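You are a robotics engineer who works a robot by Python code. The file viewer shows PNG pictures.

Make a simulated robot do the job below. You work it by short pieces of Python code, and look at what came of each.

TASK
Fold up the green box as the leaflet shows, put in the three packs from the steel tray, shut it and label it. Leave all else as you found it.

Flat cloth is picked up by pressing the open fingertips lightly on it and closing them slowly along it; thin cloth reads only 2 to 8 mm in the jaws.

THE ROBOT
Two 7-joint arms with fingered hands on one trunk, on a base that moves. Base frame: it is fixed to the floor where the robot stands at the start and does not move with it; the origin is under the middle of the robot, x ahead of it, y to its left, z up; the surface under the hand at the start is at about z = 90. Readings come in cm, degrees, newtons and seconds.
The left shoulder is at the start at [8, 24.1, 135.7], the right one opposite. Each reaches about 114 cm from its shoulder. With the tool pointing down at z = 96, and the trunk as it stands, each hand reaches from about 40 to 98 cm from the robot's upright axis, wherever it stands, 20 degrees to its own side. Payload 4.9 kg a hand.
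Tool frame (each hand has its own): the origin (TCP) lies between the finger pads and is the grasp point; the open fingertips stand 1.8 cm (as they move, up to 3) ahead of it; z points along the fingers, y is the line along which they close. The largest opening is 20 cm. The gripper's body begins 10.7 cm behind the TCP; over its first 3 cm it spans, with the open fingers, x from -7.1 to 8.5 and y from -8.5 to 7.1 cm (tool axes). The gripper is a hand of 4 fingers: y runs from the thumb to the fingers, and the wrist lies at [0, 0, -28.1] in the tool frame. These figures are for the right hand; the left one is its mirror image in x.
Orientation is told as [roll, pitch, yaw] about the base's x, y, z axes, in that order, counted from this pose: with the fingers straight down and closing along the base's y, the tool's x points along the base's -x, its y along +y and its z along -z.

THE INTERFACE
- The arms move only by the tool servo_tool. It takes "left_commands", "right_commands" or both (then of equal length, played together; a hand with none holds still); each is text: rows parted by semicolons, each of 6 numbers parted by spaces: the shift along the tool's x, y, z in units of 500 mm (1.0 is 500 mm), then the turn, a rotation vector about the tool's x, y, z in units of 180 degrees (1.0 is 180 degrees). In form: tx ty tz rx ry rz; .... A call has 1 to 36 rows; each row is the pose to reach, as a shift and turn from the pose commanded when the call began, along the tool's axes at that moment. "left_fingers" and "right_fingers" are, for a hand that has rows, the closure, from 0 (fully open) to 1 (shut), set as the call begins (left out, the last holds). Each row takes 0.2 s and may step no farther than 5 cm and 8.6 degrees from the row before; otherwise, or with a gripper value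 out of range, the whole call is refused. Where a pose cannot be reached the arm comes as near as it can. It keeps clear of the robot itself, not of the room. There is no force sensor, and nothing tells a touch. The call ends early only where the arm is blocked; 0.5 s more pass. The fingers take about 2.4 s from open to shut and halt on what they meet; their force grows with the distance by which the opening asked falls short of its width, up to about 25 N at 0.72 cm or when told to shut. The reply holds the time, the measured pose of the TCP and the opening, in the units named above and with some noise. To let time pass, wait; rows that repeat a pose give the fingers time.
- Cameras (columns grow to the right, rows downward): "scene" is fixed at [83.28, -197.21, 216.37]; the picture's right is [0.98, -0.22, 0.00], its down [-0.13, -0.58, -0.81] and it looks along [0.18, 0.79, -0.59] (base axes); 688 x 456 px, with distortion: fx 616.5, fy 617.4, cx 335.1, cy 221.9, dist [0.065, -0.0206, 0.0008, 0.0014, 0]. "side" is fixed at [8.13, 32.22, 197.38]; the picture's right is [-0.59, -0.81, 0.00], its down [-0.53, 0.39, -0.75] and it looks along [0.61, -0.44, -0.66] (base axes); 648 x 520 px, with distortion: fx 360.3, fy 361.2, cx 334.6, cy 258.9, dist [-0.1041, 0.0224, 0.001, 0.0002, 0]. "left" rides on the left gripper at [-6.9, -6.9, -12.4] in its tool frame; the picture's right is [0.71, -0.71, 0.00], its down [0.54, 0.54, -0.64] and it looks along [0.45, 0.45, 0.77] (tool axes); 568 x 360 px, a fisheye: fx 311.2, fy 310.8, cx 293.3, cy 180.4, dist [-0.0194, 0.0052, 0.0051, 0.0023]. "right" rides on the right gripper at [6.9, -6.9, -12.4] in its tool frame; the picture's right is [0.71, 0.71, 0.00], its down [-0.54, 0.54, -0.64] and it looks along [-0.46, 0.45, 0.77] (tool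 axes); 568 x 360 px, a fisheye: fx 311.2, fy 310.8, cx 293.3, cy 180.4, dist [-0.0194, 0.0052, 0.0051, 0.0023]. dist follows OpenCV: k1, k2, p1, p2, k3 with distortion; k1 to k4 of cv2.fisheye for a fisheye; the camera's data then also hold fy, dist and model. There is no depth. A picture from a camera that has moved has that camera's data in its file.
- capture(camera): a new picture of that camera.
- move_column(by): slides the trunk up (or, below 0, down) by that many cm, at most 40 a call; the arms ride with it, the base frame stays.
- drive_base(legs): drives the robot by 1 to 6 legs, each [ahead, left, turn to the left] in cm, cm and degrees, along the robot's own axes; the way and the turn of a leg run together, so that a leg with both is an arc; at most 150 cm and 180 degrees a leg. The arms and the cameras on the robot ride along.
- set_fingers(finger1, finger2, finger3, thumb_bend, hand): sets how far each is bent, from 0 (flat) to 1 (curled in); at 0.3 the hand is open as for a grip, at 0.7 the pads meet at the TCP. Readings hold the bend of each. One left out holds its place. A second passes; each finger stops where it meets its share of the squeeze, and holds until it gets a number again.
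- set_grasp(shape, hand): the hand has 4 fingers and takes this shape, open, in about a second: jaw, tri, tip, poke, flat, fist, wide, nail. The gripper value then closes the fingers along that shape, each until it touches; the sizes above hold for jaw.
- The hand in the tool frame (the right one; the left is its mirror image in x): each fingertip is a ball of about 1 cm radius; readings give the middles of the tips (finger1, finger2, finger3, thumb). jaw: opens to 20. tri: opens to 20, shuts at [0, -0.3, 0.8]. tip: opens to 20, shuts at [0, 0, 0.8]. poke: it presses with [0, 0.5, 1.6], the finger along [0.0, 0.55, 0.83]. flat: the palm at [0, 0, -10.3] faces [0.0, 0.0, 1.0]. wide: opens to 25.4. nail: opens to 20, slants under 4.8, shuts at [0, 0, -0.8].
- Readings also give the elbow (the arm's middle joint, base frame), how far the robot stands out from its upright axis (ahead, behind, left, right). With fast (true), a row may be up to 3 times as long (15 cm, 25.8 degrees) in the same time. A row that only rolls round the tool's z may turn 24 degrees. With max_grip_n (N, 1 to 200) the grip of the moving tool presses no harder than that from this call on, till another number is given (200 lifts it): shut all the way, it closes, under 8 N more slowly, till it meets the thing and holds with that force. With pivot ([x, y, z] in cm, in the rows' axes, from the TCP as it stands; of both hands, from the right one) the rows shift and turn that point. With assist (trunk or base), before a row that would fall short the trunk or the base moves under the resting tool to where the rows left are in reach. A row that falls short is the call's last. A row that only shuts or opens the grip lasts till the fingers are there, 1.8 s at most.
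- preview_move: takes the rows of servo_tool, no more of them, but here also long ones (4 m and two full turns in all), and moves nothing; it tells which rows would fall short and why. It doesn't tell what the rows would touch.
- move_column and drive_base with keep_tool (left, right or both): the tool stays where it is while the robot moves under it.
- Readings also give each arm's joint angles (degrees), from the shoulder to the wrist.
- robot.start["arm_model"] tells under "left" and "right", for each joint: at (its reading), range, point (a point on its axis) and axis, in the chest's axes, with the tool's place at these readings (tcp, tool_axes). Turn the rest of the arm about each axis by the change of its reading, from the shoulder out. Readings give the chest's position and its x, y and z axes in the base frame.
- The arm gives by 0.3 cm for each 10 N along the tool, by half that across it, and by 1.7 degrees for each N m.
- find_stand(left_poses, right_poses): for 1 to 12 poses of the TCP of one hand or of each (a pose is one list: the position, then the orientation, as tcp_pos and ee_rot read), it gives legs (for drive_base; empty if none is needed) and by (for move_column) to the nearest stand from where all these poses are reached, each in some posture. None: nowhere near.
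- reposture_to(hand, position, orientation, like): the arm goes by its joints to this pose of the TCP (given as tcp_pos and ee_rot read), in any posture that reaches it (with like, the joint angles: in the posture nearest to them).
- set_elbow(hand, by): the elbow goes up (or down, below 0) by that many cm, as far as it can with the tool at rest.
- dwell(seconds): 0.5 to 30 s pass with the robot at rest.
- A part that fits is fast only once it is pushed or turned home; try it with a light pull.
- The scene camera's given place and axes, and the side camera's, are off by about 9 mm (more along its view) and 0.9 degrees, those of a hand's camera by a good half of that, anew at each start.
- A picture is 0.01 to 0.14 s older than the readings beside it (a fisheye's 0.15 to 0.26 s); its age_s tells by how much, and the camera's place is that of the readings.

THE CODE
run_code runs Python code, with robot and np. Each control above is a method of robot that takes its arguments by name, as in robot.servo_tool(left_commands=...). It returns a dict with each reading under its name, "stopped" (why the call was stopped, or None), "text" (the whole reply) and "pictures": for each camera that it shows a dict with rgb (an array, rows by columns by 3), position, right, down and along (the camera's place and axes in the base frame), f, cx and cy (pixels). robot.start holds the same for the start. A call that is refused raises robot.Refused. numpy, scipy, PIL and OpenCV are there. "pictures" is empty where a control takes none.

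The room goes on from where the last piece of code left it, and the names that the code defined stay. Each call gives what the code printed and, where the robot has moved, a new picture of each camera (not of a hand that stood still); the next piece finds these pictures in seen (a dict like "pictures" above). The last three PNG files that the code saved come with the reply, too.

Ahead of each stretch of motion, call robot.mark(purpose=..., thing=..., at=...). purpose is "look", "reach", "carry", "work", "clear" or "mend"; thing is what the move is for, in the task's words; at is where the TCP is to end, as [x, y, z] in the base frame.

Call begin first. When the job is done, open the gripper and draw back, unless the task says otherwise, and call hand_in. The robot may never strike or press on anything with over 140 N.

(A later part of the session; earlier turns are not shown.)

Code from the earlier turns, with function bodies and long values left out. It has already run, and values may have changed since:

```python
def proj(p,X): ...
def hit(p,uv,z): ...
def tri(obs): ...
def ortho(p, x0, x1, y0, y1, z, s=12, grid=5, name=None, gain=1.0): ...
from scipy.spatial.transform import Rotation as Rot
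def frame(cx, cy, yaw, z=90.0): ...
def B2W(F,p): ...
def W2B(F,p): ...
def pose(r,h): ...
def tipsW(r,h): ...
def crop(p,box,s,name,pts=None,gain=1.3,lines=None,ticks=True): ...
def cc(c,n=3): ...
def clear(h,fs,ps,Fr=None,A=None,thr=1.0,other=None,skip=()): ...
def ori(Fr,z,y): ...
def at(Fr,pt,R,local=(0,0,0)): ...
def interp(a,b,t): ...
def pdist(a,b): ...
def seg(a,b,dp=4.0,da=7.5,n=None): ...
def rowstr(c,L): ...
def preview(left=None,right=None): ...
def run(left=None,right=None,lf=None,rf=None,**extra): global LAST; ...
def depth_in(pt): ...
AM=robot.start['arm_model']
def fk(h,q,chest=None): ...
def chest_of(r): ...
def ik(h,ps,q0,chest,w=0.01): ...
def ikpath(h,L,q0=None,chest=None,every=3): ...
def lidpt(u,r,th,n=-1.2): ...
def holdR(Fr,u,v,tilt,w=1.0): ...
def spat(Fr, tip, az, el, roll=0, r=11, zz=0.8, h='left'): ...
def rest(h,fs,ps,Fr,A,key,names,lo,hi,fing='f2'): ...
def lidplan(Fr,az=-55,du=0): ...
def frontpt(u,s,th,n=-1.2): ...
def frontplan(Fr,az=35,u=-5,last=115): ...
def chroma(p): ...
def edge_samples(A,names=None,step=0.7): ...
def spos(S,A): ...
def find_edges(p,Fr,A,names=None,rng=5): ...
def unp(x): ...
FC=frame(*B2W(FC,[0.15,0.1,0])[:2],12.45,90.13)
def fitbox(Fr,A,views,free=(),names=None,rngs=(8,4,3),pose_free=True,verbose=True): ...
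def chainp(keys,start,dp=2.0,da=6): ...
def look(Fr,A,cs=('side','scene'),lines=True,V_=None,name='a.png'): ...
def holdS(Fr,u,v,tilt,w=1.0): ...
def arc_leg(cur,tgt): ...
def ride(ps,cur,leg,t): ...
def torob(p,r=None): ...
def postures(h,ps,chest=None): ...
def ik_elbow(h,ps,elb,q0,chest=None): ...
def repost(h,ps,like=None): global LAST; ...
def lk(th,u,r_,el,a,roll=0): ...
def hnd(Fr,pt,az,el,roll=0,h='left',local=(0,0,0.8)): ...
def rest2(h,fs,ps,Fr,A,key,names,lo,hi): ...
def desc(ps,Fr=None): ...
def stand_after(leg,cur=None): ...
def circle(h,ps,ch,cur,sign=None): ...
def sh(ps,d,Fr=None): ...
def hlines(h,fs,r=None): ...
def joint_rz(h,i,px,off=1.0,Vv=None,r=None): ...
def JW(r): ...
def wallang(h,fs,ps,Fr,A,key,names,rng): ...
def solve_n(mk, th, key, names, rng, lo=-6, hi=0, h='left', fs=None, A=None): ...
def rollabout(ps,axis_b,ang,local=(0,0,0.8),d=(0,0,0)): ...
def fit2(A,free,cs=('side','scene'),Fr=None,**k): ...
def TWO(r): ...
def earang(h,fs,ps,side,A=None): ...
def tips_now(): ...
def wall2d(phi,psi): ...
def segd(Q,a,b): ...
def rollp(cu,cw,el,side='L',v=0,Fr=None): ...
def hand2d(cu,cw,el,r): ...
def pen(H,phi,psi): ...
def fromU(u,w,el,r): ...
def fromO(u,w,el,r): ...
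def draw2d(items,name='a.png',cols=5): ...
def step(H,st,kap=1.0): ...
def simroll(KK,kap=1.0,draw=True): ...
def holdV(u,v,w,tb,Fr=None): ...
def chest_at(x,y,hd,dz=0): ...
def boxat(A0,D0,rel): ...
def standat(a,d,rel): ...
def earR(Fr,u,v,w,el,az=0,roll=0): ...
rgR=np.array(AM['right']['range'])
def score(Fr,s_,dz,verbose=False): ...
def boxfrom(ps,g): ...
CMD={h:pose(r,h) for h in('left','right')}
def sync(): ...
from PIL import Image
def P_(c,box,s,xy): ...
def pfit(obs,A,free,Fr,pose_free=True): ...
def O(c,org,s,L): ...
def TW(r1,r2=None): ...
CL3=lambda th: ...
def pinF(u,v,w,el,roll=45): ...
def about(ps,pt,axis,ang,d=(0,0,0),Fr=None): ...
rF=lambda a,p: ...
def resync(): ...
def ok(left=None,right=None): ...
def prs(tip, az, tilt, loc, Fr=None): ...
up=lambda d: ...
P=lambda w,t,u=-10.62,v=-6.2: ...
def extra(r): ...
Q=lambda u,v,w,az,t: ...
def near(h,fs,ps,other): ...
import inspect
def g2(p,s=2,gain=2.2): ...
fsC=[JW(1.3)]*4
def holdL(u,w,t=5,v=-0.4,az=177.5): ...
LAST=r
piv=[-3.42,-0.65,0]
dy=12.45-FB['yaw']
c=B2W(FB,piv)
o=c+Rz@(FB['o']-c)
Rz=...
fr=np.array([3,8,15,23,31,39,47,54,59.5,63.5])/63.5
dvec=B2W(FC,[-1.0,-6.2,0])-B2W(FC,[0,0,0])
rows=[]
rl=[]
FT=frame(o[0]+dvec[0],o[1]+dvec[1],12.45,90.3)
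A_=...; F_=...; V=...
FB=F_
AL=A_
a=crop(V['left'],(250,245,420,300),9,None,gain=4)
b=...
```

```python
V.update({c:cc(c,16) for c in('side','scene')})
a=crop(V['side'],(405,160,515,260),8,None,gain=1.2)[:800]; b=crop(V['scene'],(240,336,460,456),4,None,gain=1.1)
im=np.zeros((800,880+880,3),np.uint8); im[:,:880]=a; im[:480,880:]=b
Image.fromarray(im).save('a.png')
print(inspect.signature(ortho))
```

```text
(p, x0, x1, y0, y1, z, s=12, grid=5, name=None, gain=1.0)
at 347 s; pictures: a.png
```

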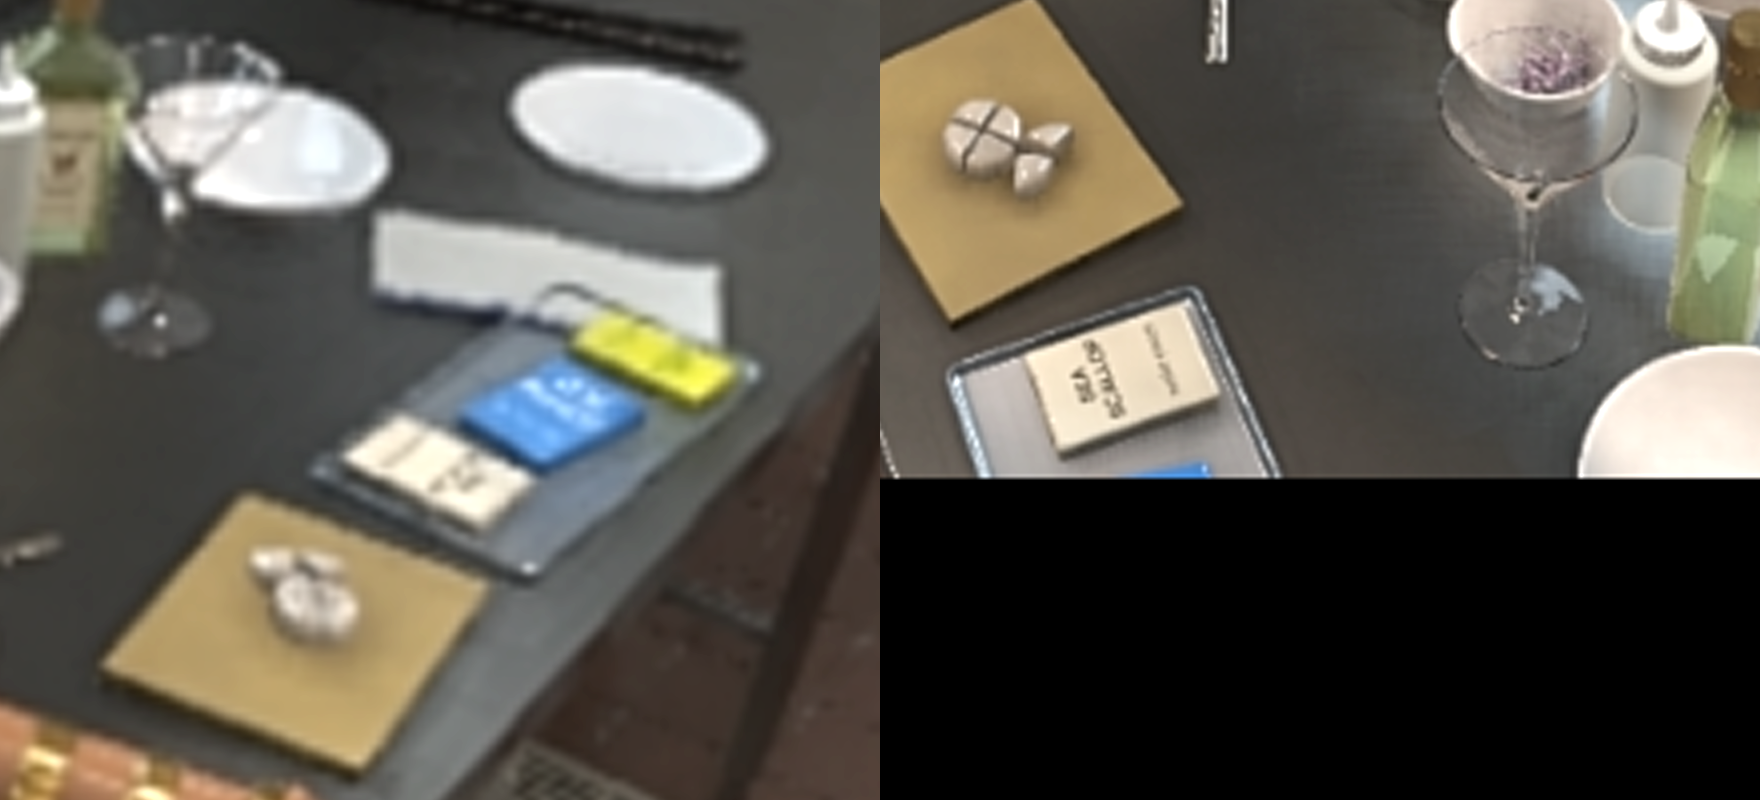

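```python
sd=lambda x,y:(405+x/8,160+y/8); sc=lambda x,y:(240+(x-880)/4,336+y/4)
cs=[(1026,358),(1181,305),(1218,394),(1059,447)]; ss=[(484,528),(341,457),(397,411),(535,480)]
for a,b in zip(cs,ss):
    try: print('tri',tri([(V['scene'],sc(*a)),(V['side'],sd(*b))]))
    except Exception as e: print(e); break
for z in(91.9,92.4):
    print(z,'cream scene',[np.round(hit(V['scene'],sc(*a),z)[0,:2],1).tolist() for a in cs])
    print('cream side',[np.round(hit(V['side'],sd(*a),z)[0,:2],1).tolist() for a in ss])
    print('blue',[np.round(hit(V['side'],sd(*a),z)[0,:2],1).tolist() for a in[(541,458),(460,413),(555,357),(645,405)]], np.round(hit(V['scene'],sc(1207,463),z),1))
    print('yellow',[np.round(hit(V['side'],sd(*a),z)[0,:2],1).tolist() for a in[(699,397),(567,345),(609,308),(743,361)]])
print('tray',[np.round(hit(V['side'],sd(*a),91.8)[0,:2],1).tolist() for a in[(530,580),(308,470),(555,280),(766,368)]],[np.round(hit(V['scene'],sc(*a),91.8)[0,:2],1).tolist() for a in[(943,365),(1200,281)]])
print('glass',hit(V['scene'],sc(1522,312),90.4),hit(V['side'],sd(156,320),90.4),'rim',hit(V['scene'],sc(1538,105),107))
print('cloth',[np.round(hit(V['side'],sd(*a),91)[0,:2],1).tolist() for a in[(375,292),(378,213),(720,265),(722,345)]])
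print('board',[np.round(hit(V['side'],sd(*a),91.3)[0,:2],1).tolist() for a in[(360,765),(102,665),(243,492),(490,582)]])
print('pack bottom edge',hit(V['scene'],sc(1061,459),90.4),hit(V['scene'],sc(1059,447),92.0))
```

```text
(obs)
91.9 cream scene [[86.9, -105.0], [96.5, -103.5], [97.4, -110.0], [87.8, -111.2]]
cream side [[85.8, -104.2], [96.3, -103.0], [97.5, -110.2], [87.1, -111.1]]
blue [[88.4, -113.5], [94.9, -113.4], [95.3, -124.2], [88.0, -124.2]] [[  95.9 -114.2   91.9]]
yellow [[86.4, -128.1], [95.7, -126.1], [96.9, -132.5], [87.2, -134.4]]
92.4 cream scene [[86.8, -105.3], [96.4, -103.9], [97.3, -110.4], [87.8, -111.6]]
cream side [[85.4, -103.6], [95.9, -102.4], [97.1, -109.5], [86.7, -110.4]]
blue [[88.0, -112.8], [94.5, -112.7], [94.9, -123.4], [87.6, -123.5]] [[  95.8 -114.6   92.4]]
yellow [[86.0, -127.3], [95.3, -125.3], [96.5, -131.7], [86.8, -133.6]]
tray [[80.7, -102.3], [96.7, -100.3], [101.6, -132.6], [85.8, -135.1]] [[82.0, -104.2], [98.0, -102.0]]
glass [[ 116.66 -107.75   90.4 ]] [[ 116.25 -107.62   90.4 ]] rim [[ 117.4  -106.32  107.  ]]
cloth [[108.9, -122.1], [115.9, -131.0], [96.4, -145.5], [90.0, -136.4]]
board [[76.1, -80.8], [91.2, -75.7], [98.0, -95.7], [82.5, -100.7]]
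pack bottom edge [[  87.9  -111.01   90.4 ]] [[  87.84 -111.31   92.  ]]
at 347 s; pictures: none, as the robot has not moved
```

```python
def vert(x,y,z,yaw,local=(0,0,0.8)):
    R=Rot.from_euler('z',yaw,degrees=True).as_matrix()@np.diag([-1.,1,-1]); return (np.array([x,y,z])-R@np.array(local),R)
print(desc(CMD['right']),LAST['right_ee_rot'],LAST['left_ee_rot'],LAST['robot x, y, heading'],LAST['chest position'])
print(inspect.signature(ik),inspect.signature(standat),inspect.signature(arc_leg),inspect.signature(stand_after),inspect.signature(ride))
print(np.array(AM['right']['range']).tolist())
bx,by=FB['o'][:2]
seqs=[vert(91.7,-118.8,108,90),vert(91.7,-118.8,91.3,90),vert(85,-80,110,50),vert(76,-45,110,15),vert(bx,by,103,3),vert(bx,by,91.5,3),vert(80,-60,108,5),vert(92.1,-107.4,91.3,8),vert(91.6,-130.3,103,11),vert(91.6,-130.3,91.3,11)]
seqs2=[vert(91.7,-118.8,108,-90),vert(91.7,-118.8,91.3,-90),vert(85,-80,110,-45)]+seqs[3:]
res=[]
for x in(14,18,22,26):
  for y in(-52,-58,-64,-70):
    for hd in(-5,5,15,25):
      dep=W2B(FC,[x,y,90])[1]
      if dep>-41: continue
      for dz in(-7,):
        ch=chest_at(x,y,hd,dz)
        for nm,S in(('+',seqs),('-',seqs2)):
            q=np.array([10,80,-75,60,70,-95,-60. if nm=='+' else 100]); worst=0; mm=999; mj4=999
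            for ps in S:
                q,e=ik('right',ps,q,ch); worst=max(worst,e); mm=min(mm,np.minimum(q-rgR[:,0],rgR[:,1]-q).min()); mj4=min(mj4,q[3])
            res.append((round(worst,2),round(mm),round(mj4),x,y,hd,nm,round(dep)))
res=[r_ for r_ in res if r_[0]<0.1]; res.sort(key=lambda a:-min(a[1],a[2]-10))
for r_ in res[:14]: print(r_)
```

```text
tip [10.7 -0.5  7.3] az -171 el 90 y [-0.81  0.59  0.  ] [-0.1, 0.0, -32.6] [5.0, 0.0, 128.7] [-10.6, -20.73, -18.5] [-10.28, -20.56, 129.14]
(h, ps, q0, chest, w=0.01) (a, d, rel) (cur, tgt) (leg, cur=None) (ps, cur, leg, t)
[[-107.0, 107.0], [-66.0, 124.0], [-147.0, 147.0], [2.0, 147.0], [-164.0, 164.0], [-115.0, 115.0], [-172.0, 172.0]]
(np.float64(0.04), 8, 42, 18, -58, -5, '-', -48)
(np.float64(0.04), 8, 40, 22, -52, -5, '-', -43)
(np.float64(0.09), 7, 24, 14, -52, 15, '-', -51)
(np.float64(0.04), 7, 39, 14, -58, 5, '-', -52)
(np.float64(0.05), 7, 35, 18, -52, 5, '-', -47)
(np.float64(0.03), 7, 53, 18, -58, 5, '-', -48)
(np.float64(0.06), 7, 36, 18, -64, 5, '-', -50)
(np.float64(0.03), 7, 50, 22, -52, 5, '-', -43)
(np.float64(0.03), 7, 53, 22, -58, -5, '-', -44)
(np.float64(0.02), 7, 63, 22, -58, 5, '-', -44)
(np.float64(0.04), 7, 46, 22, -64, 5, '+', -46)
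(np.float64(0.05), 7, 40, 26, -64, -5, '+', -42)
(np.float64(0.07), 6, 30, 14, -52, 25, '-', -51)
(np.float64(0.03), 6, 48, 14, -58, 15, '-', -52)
at 347 s; pictures: none, as the robot has not moved
```

```python
for (x,y,hd,dz) in[(20,-58,5,-7),(20,-58,5,-2),(20,-58,5,4),(20,-58,15,-2),(20,-60,0,-2)]:
    ch=chest_at(x,y,hd,dz); print(x,y,hd,dz)
    q=np.array([10,80,-75,60,70,-95,100.])
    for ps in seqs2:
        q,e=ik('right',ps,q,ch); print('   ',np.round(ps[0]),np.round(q),round(e,2))
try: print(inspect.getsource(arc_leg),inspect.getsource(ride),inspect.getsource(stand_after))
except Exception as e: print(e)
```

```text
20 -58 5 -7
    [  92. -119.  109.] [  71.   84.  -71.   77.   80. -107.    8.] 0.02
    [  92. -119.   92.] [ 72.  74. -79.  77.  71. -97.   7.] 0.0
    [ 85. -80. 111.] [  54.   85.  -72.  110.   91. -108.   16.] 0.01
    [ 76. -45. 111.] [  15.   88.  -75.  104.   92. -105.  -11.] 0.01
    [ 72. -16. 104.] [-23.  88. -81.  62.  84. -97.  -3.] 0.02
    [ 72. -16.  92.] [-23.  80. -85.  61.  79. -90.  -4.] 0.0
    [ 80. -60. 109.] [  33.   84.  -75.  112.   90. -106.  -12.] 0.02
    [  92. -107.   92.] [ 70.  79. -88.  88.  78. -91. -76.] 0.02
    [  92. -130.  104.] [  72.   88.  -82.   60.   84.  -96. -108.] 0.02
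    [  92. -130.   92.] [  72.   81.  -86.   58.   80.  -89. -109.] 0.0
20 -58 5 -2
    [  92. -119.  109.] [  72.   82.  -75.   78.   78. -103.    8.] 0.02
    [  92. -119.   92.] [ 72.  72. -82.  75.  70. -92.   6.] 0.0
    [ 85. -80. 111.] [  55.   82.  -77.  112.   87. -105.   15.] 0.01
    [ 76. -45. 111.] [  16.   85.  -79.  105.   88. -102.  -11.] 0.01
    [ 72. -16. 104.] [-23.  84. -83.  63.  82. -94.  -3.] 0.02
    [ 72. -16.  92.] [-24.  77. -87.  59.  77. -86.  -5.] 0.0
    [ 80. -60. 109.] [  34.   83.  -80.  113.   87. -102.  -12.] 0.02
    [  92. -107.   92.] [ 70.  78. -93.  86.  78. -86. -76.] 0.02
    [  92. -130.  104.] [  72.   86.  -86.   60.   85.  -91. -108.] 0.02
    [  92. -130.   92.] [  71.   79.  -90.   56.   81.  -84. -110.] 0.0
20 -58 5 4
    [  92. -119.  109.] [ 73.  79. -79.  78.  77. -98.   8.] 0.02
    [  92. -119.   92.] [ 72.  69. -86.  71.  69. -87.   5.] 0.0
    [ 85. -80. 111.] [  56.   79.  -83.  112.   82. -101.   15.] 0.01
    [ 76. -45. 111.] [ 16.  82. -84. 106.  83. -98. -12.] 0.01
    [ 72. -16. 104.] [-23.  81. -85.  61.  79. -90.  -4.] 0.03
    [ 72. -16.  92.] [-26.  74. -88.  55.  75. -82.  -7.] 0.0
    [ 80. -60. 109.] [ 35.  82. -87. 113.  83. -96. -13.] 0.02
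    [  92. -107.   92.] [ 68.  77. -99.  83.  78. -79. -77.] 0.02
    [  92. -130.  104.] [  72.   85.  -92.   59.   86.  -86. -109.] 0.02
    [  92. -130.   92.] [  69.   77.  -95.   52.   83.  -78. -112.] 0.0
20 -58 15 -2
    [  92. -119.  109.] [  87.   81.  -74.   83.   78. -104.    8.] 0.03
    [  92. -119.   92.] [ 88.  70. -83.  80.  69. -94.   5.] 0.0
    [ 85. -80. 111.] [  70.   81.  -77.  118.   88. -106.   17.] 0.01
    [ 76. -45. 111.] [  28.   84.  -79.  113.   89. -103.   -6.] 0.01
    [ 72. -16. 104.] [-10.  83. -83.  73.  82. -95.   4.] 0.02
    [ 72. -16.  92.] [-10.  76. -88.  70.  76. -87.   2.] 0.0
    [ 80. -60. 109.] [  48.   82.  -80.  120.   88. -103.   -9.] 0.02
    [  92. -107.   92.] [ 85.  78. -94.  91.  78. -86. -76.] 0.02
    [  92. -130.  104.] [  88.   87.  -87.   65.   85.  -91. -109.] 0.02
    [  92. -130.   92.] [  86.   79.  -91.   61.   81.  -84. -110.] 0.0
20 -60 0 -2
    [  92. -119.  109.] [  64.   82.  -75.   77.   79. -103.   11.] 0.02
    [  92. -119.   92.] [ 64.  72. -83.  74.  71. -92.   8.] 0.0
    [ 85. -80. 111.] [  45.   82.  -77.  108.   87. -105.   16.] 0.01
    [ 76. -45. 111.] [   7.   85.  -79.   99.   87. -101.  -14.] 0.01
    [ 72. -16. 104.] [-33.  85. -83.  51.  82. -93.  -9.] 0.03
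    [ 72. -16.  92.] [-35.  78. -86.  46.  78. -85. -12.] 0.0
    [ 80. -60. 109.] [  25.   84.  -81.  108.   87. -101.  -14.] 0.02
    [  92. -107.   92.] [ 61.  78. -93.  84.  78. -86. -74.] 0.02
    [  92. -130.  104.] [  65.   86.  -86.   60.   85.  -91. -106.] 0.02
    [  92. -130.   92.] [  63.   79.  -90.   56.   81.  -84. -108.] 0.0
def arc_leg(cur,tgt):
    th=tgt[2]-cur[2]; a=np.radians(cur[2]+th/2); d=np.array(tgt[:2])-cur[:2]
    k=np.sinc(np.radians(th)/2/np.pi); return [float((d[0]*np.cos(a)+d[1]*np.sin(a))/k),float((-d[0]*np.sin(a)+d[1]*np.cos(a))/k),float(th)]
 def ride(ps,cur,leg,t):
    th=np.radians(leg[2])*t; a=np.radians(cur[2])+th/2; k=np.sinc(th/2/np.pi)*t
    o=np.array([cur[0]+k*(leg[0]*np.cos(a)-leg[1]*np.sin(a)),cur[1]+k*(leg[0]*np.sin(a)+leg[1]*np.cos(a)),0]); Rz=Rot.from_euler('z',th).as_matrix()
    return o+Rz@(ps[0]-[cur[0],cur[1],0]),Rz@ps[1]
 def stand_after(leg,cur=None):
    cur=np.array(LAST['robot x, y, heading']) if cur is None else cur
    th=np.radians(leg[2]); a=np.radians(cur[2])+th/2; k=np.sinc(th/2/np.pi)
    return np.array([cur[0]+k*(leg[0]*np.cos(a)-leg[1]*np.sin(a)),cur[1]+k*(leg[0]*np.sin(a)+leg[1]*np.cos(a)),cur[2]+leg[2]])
at 347 s; pictures: none, as the robot has not moved
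```

```python
up=lambda ps,d,dx=0,dy=0:(ps[0]+np.array([dx,dy,d],float),ps[1])
r0=CMD['right']; l0=CMD['left']
pr=[up(r0,0.5),up(r0,1.6),up(r0,3.2),up(r0,4.5)]
pl=[l0,up(l0,0.4),up(l0,2.5,0.4),up(l0,6,0.6),up(l0,9.5,0.3),up(l0,11.5,-0.8,0.5)]
robot.mark(purpose='clear',thing='green box',at=list(map(float,pr[-1][0])))
if ok(left=pl,right=pr):
    r=run(left=pl,right=pr,rf=0.72)
    V={c:cc(c,16) for c in('side','scene','left','right')}
    F_,A_=fit2(AL,('lid',),rngs=(4,3,2))
    Image.fromarray(np.vstack([g2(V[c],2,2.6) for c in('right','left')])).save('b.png')
    for c in('left','right'): print(c,W2B(FB,V[c]['position']))
```

```text
left err [-0.04  0.07 -0.14] 0.4 pos [ 68.06 -11.5  103.21] j [53.9, 96.6, -92.7, 92.0, 101.4, -86.6, -85.3]
right err [0.   0.14 0.24] 0.1 pos [ 71.72 -26.13 103.14] j [-15.4, 85.6, -68.8, 37.4, 70.0, -98.7, -25.7]
fit [221, 258] med 0.65 [ 71.59 -15.62   3.57] {'lid': np.float64(6.9)}
left [-15.06  -0.9   24.3 ]
right [12.34 -9.98 24.19]
at 350 s; pictures: scene, right, left, side, b.png
```

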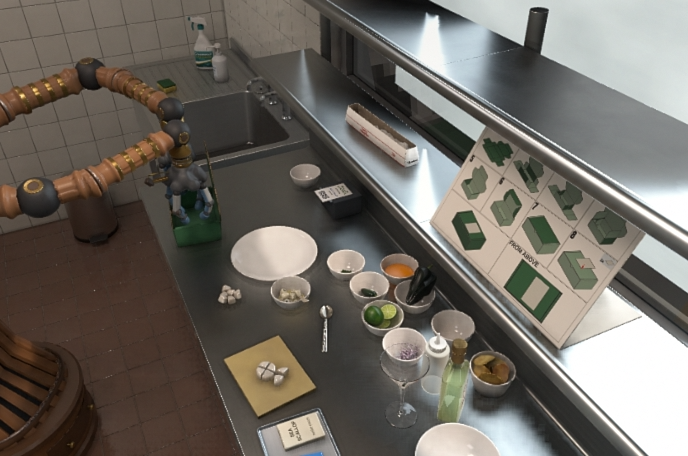

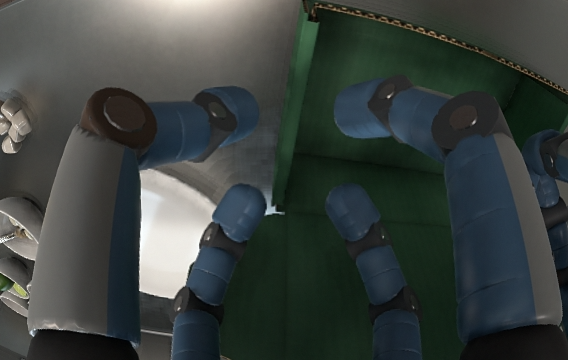

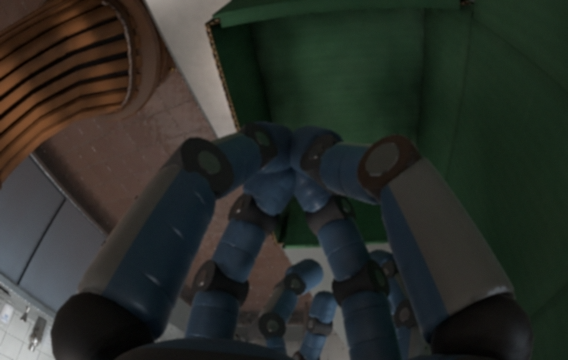

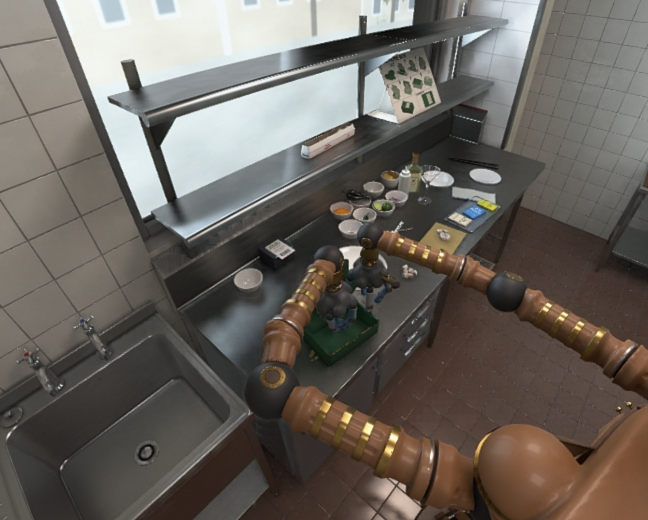

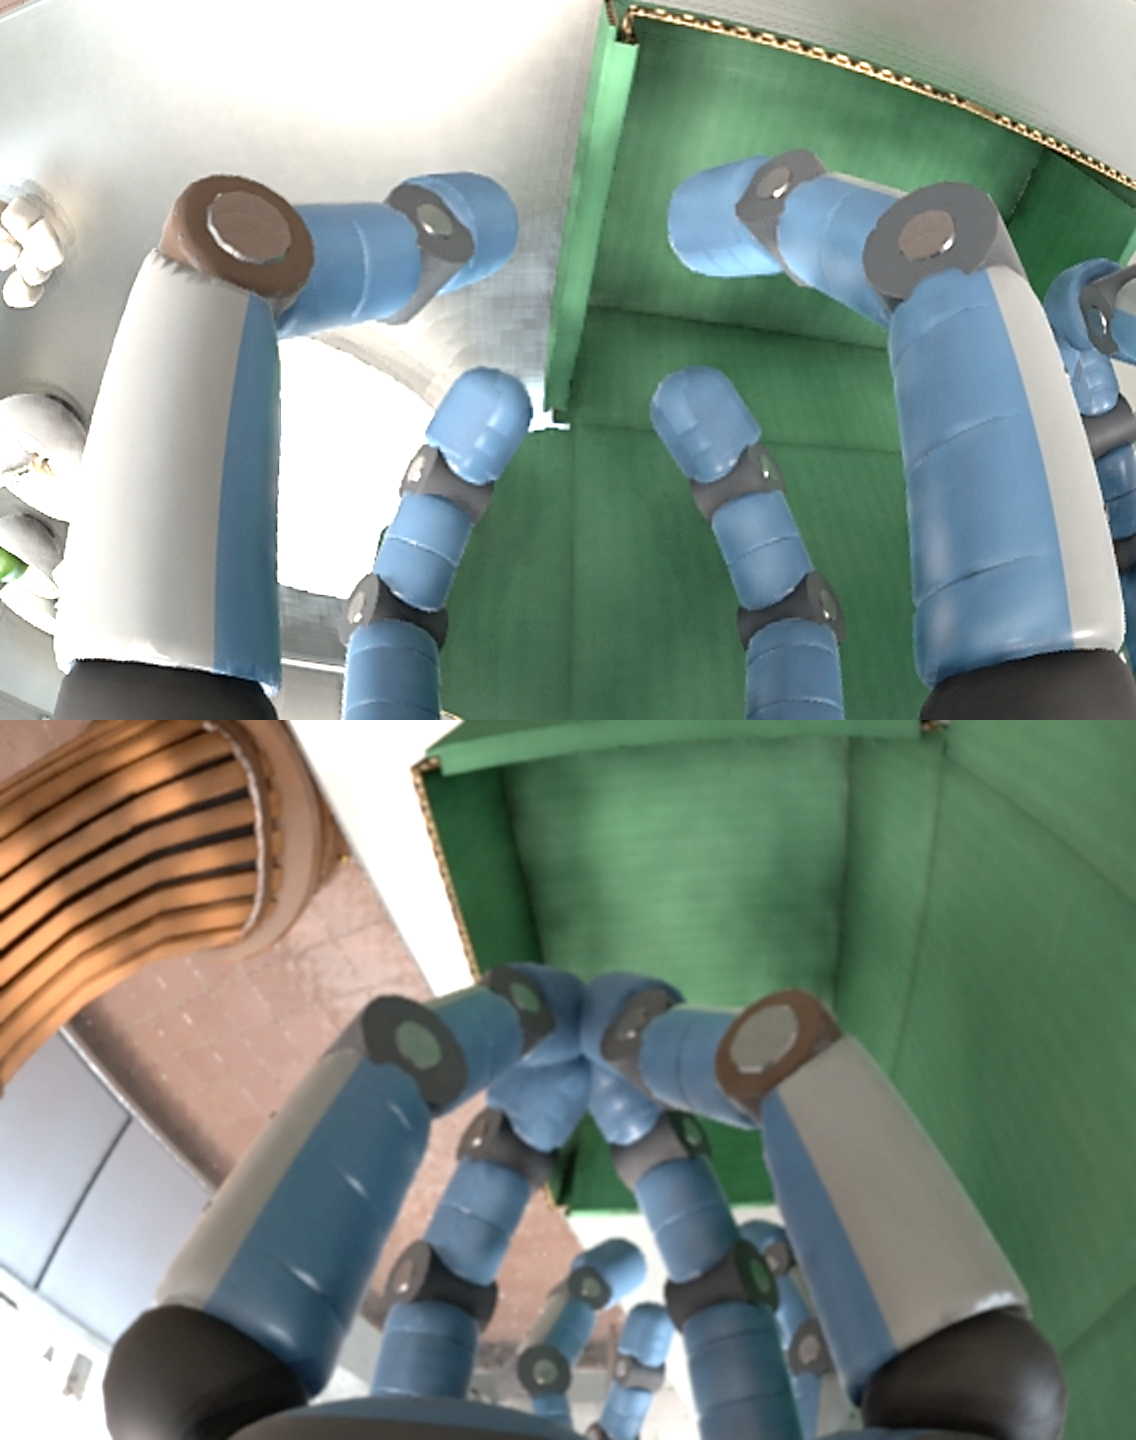

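```python
FB=F_; AL=A_
a=crop(V['right'],(480,55,568,125),10,'a.png',gain=4)
cur=np.array(LAST['robot x, y, heading']); S1=np.array([19,-58,8.]); leg=arc_leg(cur,S1); print(leg,stand_after(leg))
print(desc(CMD['left']),LAST['left_ee_rot'],LAST['right_ee_rot'])
# camera direction of left hand for a given yaw
for yw in(128,150,180,210):
    ps=vert(48,-2,106,yw); print(yw,np.round(ps[1]@np.array([-6.9,-6.9,0]),1),np.round(ps[1]@np.array([.45,.45,.77]),2))
Lpark=vert(47,0,106,128); Rway=vert(62,-66,112,-62)
for t in(0,0.33,0.66,1):
    st=stand_after([leg[0]*t,leg[1]*t,leg[2]*t]); ch=chest_at(*st,-6.6)
    ql,el_=ik('left',Lpark,LAST['left_joint angles'],ch); qr,er=ik('right',Rway,LAST['right_joint angles'],ch); print(np.round(st),np.round(ql),round(el_,2),np.round(qr),round(er,2))
```

```text
[33.18105179575974, -34.713787495780835, 26.5] [ 19. -58.   8.]
tip [-4.2 -3.3 12.2] az -54 el 85 y [ 0.58 -0.81  0.09] [5.2, -0.2, 128.8] [0.0, -0.1, -32.5]
128 [1.2 9.7 0. ] [-0.08 -0.63 -0.77]
150 [-2.5  9.4  0. ] [ 0.16 -0.61 -0.77]
180 [-6.9  6.9  0. ] [ 0.45 -0.45 -0.77]
210 [-9.4  2.5  0. ] [ 0.61 -0.16 -0.77]
[-11. -21. -18.] [ 82. 100. -87. 132. 100. -86. -73.] 0.01 [  25.   84.  -62.   67.   72. -113.  -10.] 0.02
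[ -3. -34. -10.] [ 92.  98. -85. 136.  99. -88. -88.] 0.01 [  39.   81.  -66.   98.   84. -115.   19.] 0.03
[  7. -47.  -1.] [ 101.   96.  -84.  137.   99.  -90. -105.] 0.02 [  45.   80.  -67.  122.   94. -115.   46.] 0.03
[ 19. -58.   8.] [ 107.  124. -100.  134.  111.  -62. -132.] 0.92 [  47.   91.  -70.  140.  106. -102.   75.] 0.04
at 350 s; pictures: a.png
```

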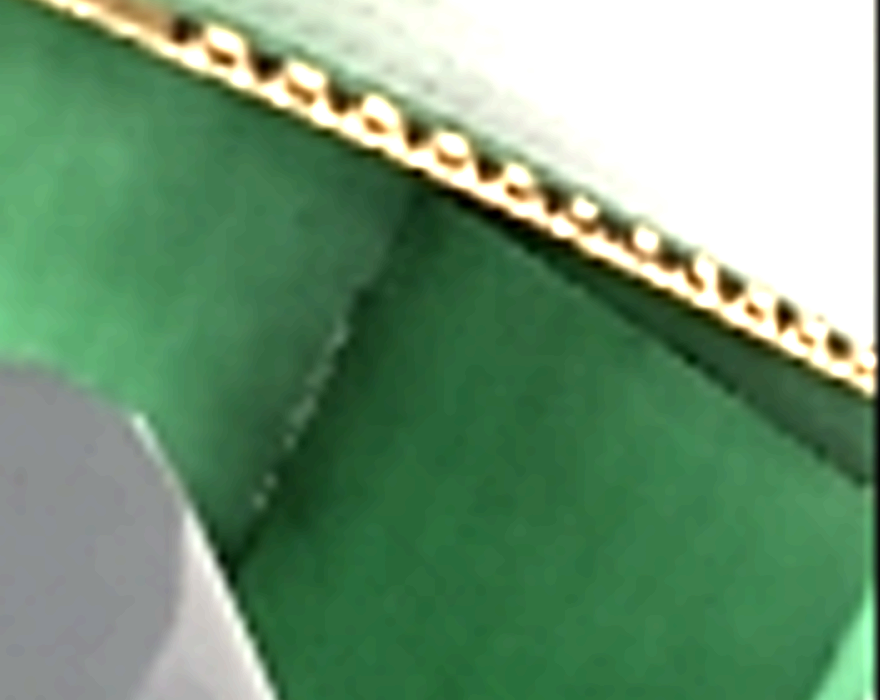

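```python
Lpark=vert(57,4,106,150); Rway=vert(66,-64,105,-62)
for t in(0,0.33,0.66,1):
    st=stand_after([leg[0]*t,leg[1]*t,leg[2]*t]); ch=chest_at(*st,-6.6)
    ql,el_=ik('left',Lpark,LAST['left_joint angles'],ch); qr,er=ik('right',Rway,LAST['right_joint angles'],ch); print(np.round(st),np.round(ql),round(el_,2),np.round(qr),round(er,2))
Lm=vert(66,-7,103.5,134)
pl=seg(CMD['left'],Lm,1.4,5)
print(len(pl),[clear('left',[JW(6)]*4,p,FB,AL,1.0) for p in pl])
robot.mark(purpose='clear',thing='green box',at=list(map(float,Lpark[0])))
if ok(left=pl):
    r=run(left=pl,lf=0.5)
    V['left']=cc('left',20)
    pts=[B2W(FB,p) for p in([10.4,2.3,0.1],[10.4,5.15,0.1],[10.4,-2.3,0.1],[10.4,-5.15,0.1])]
    uv=proj(V['left'],np.mean(pts,0)); print(uv,W2B(FB,V['left']['position']))
    crop(V['left'],(uv[0]-80,uv[1]-45,uv[0]+80,uv[1]+45),9,'a.png',gain=4)
```

```text
[-11. -21. -18.] [ 78. 101. -90. 116. 100. -85. -65.] 0.01 [  20.   81.  -65.   59.   69. -106.  -13.] 0.02
[ -3. -34. -10.] [ 85. 100. -89. 119. 100. -86. -77.] 0.01 [  33.   73.  -65.   93.   72. -115.   14.] 0.03
[  7. -47.  -1.] [ 91.  99. -88. 120.  99. -87. -90.] 0.01 [  42.   72.  -70.  117.   82. -115.   41.] 0.03
[ 19. -58.   8.] [  97.   98.  -87.  120.   98.  -88. -105.] 0.01 [  43.   74.  -74.  136.   90. -112.   71.] 0.04
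4 [{}, {}, {}, {}]
left err [0.   0.13 0.21] 0.3 pos [ 66.    -6.87 104.51] j [60.2, 98.8, -92.3, 100.4, 98.0, -86.2, -77.9]
[341.34 219.36] [-19.19  -4.13  26.37]
at 351 s; pictures: scene, left, side, a.png
```

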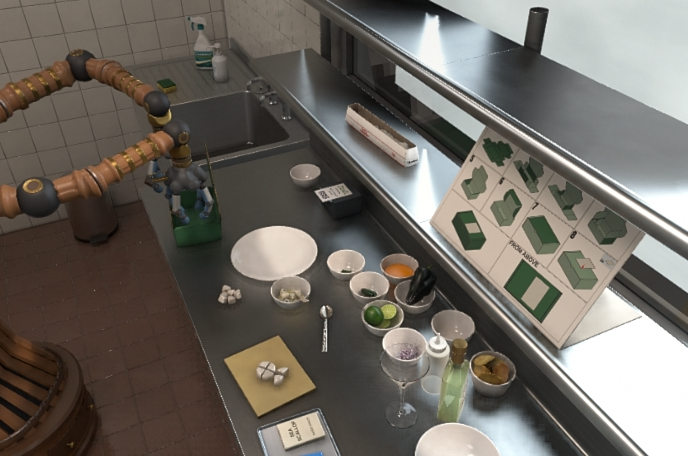

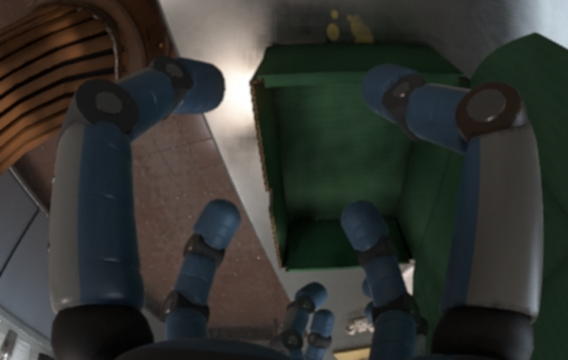

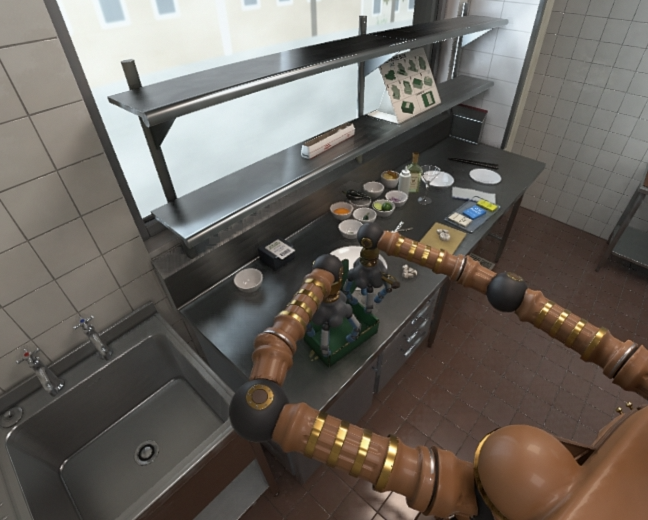

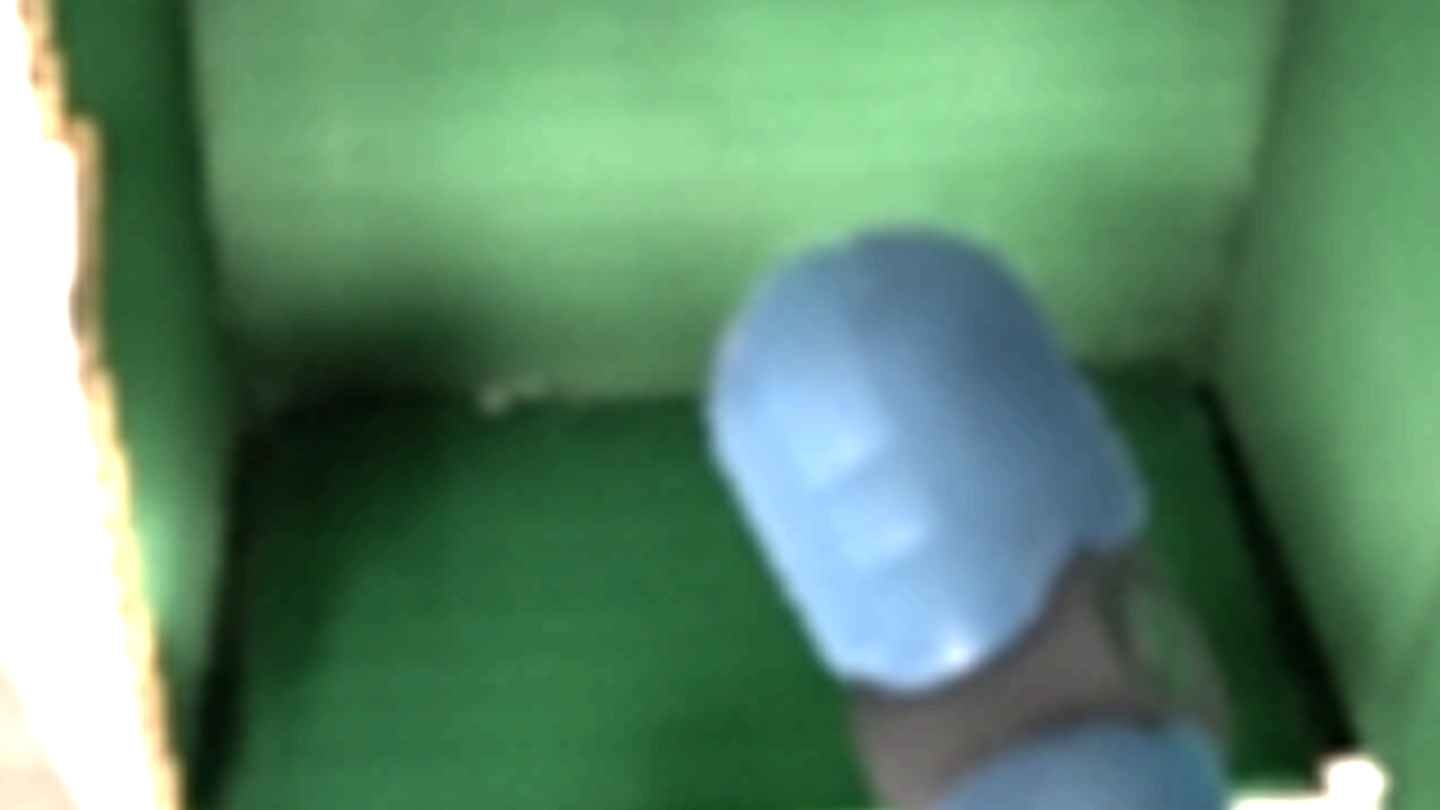

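```python
Rway=vert(64,-77,106,-68)
pl=seg(CMD['left'],Lpark,1.4,5)
k1=vert(69,-33,103.5,-36)
pr=chainp([k1,Rway],CMD['right'],4.6,8)
print(len(pl),len(pr),[c_ for c_ in [clear('right',[JW(3.8)]*4,p,FB,AL,1.0) for p in pr] if c_])
robot.mark(purpose='reach',thing='blue pack on the steel tray',at=[91.7,-118.8,92.2])
if ok(left=pl,right=pr):
    r=run(left=pl,right=pr)
    r=robot.drive_base(legs=[leg],keep_tool='both'); LAST=r; print(r['stopped'],extra(r),r['robot x, y, heading'])
    for h in('left','right'):
        print(h,pose(r,h)[0]-CMD[h][0],r[h+'_joint angles']); CMD[h]=pose(r,h)
    sync()
```

```text
11 12 []
left err [0.02 0.14 0.31] 0.3 pos [ 57.02   4.14 107.11] j [79.0, 101.8, -89.4, 116.0, 100.7, -85.3, -65.2]
right err [ 0.16 -0.05  0.08] 0.3 pos [ 64.16 -77.05 106.88] j [27.1, 84.2, -66.1, 52.7, 70.5, -104.6, -18.7]
None [] [18.58, -57.79, 7.5]
left [ 0.21 -0.22  0.22] [96.9, 99.4, -86.9, 119.7, 99.6, -88.4, -105.0]
right [-0.36 -0.55  0.2 ] [63.0, 73.3, -69.9, 144.4, 95.8, -115.5, 65.4]
left cmd-meas [0.03 0.   0.06]
right cmd-meas [ 0.05  0.16 -0.09]
at 365 s; pictures: scene, right, left, side
```

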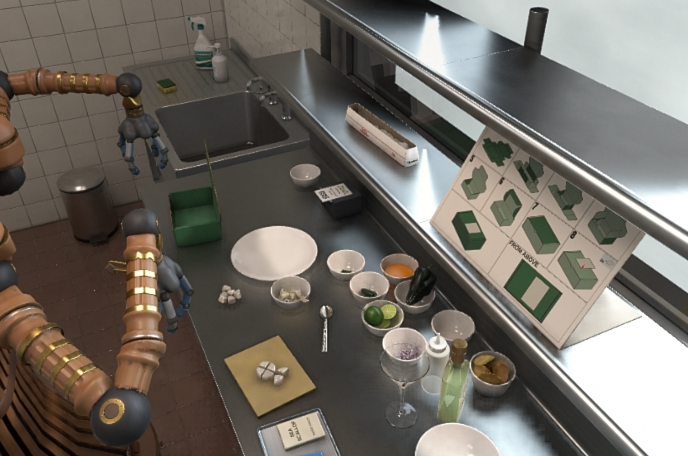

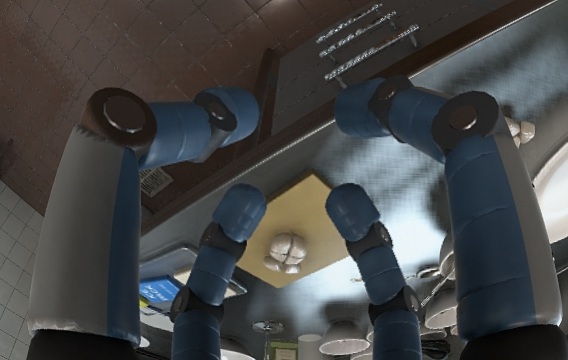

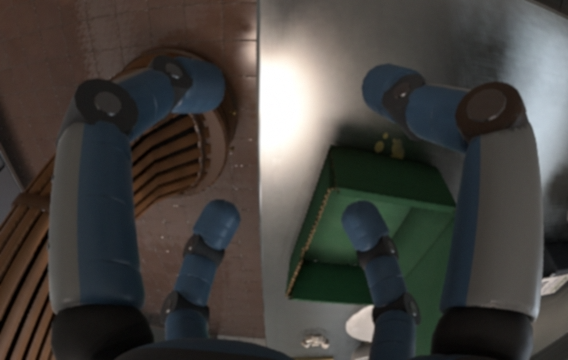

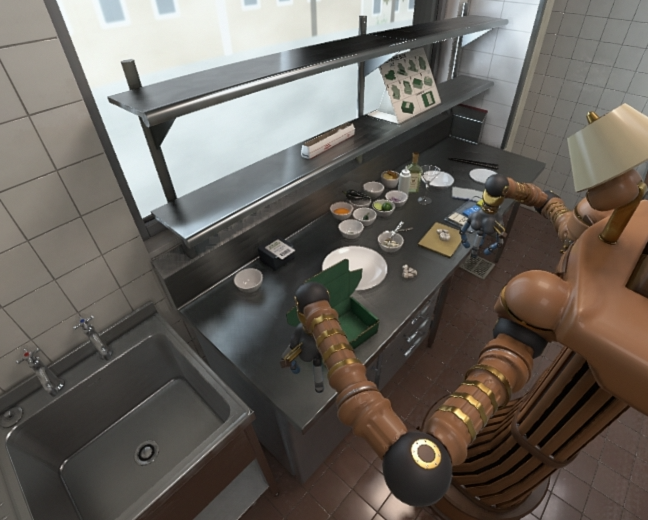

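```python
k=vert(90,-118,104,-88)
pr=seg(CMD['right'],k,4.6,8)
robot.mark(purpose='reach',thing='blue pack on the steel tray',at=[91.7,-118.8,92.2])
if ok(right=pr):
    r=run(right=pr,rf=0.55)
    V={c:cc(c,8) for c in('side','scene','right')}
    Image.fromarray(g2(V['right'],2.5,1.2)).save('a.png')
```

```text
right err [-0.08 -0.25  0.04] 0.2 pos [  89.92 -118.25  104.84] j [77.9, 89.3, -82.9, 81.1, 88.2, -96.6, 8.6]
at 368 s; pictures: scene, right, side, a.png
```

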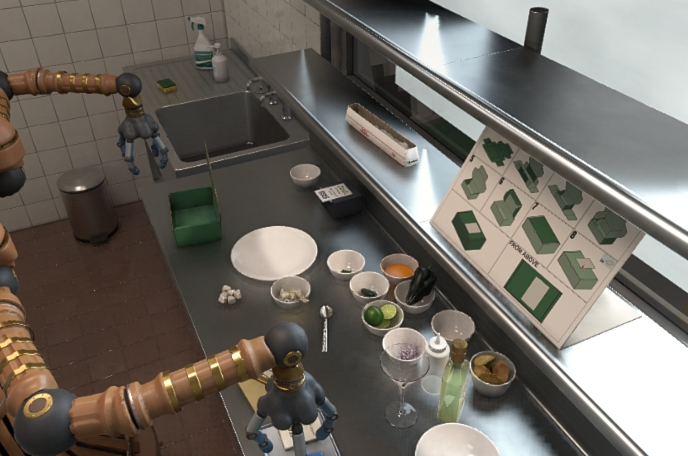

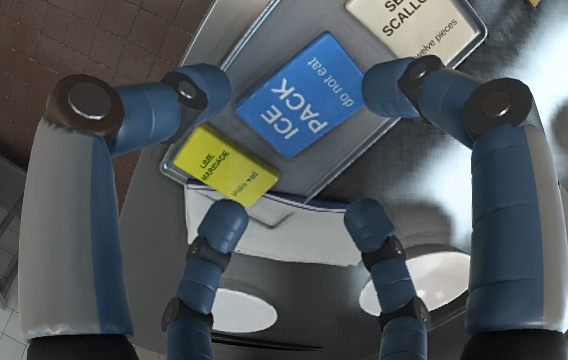

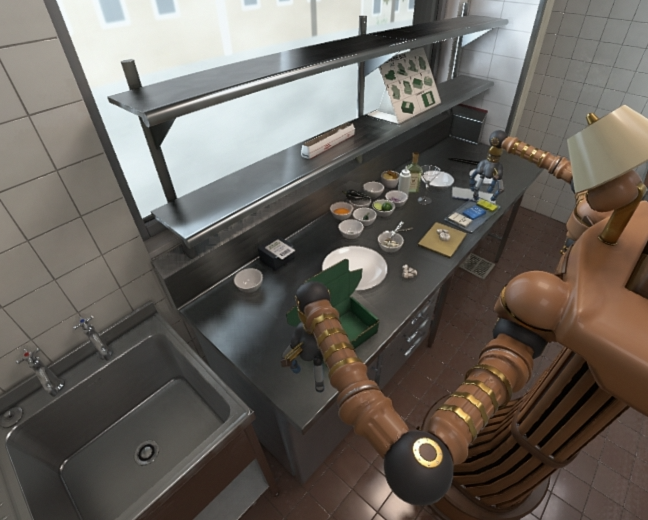

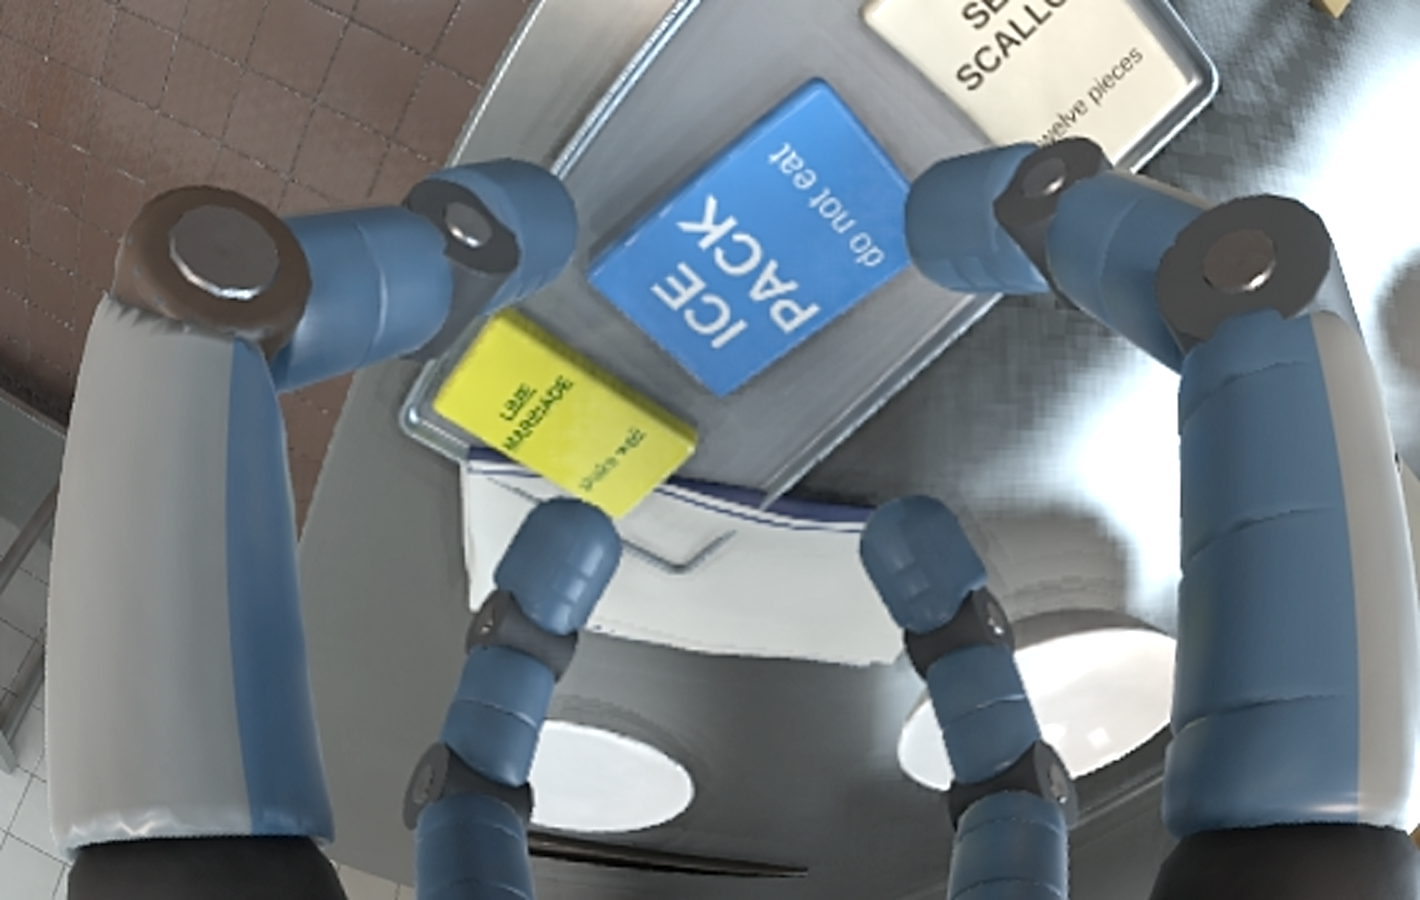

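```python
VT=dict(V)
r=robot.set_fingers(finger1=0.0,finger3=1.0,finger2=0.53,thumb_bend=0.525,hand='right'); LAST=r; print(r['right_bend'],r['right_fingertips'],extra(r))
V['right']=cc('right',8)
Image.fromarray(g2(V['right'],2.5,1.2)).save('a.png')
ortho(VT['right'],78,104,-140,-98,91.8,s=28,grid=2,name='b.png',gain=1.2)
print(tips_now()['right']-CMD['right'][0])
```

```text
[0.15, 0.53, 0.84, 0.52] [[13.2, -0.02, -0.66], [-0.05, 5.27, 0.75], [0.69, 0.05, -2.67], [0.05, -5.49, 0.74]] []
[[-0.4 13.1  0.6]
 [ 5.3  0.1 -0.8]
 [ 0.   0.6  2.6]
 [-5.5 -0.2 -0.8]]
at 370 s; pictures: scene, right, side, a.png, b.png
```

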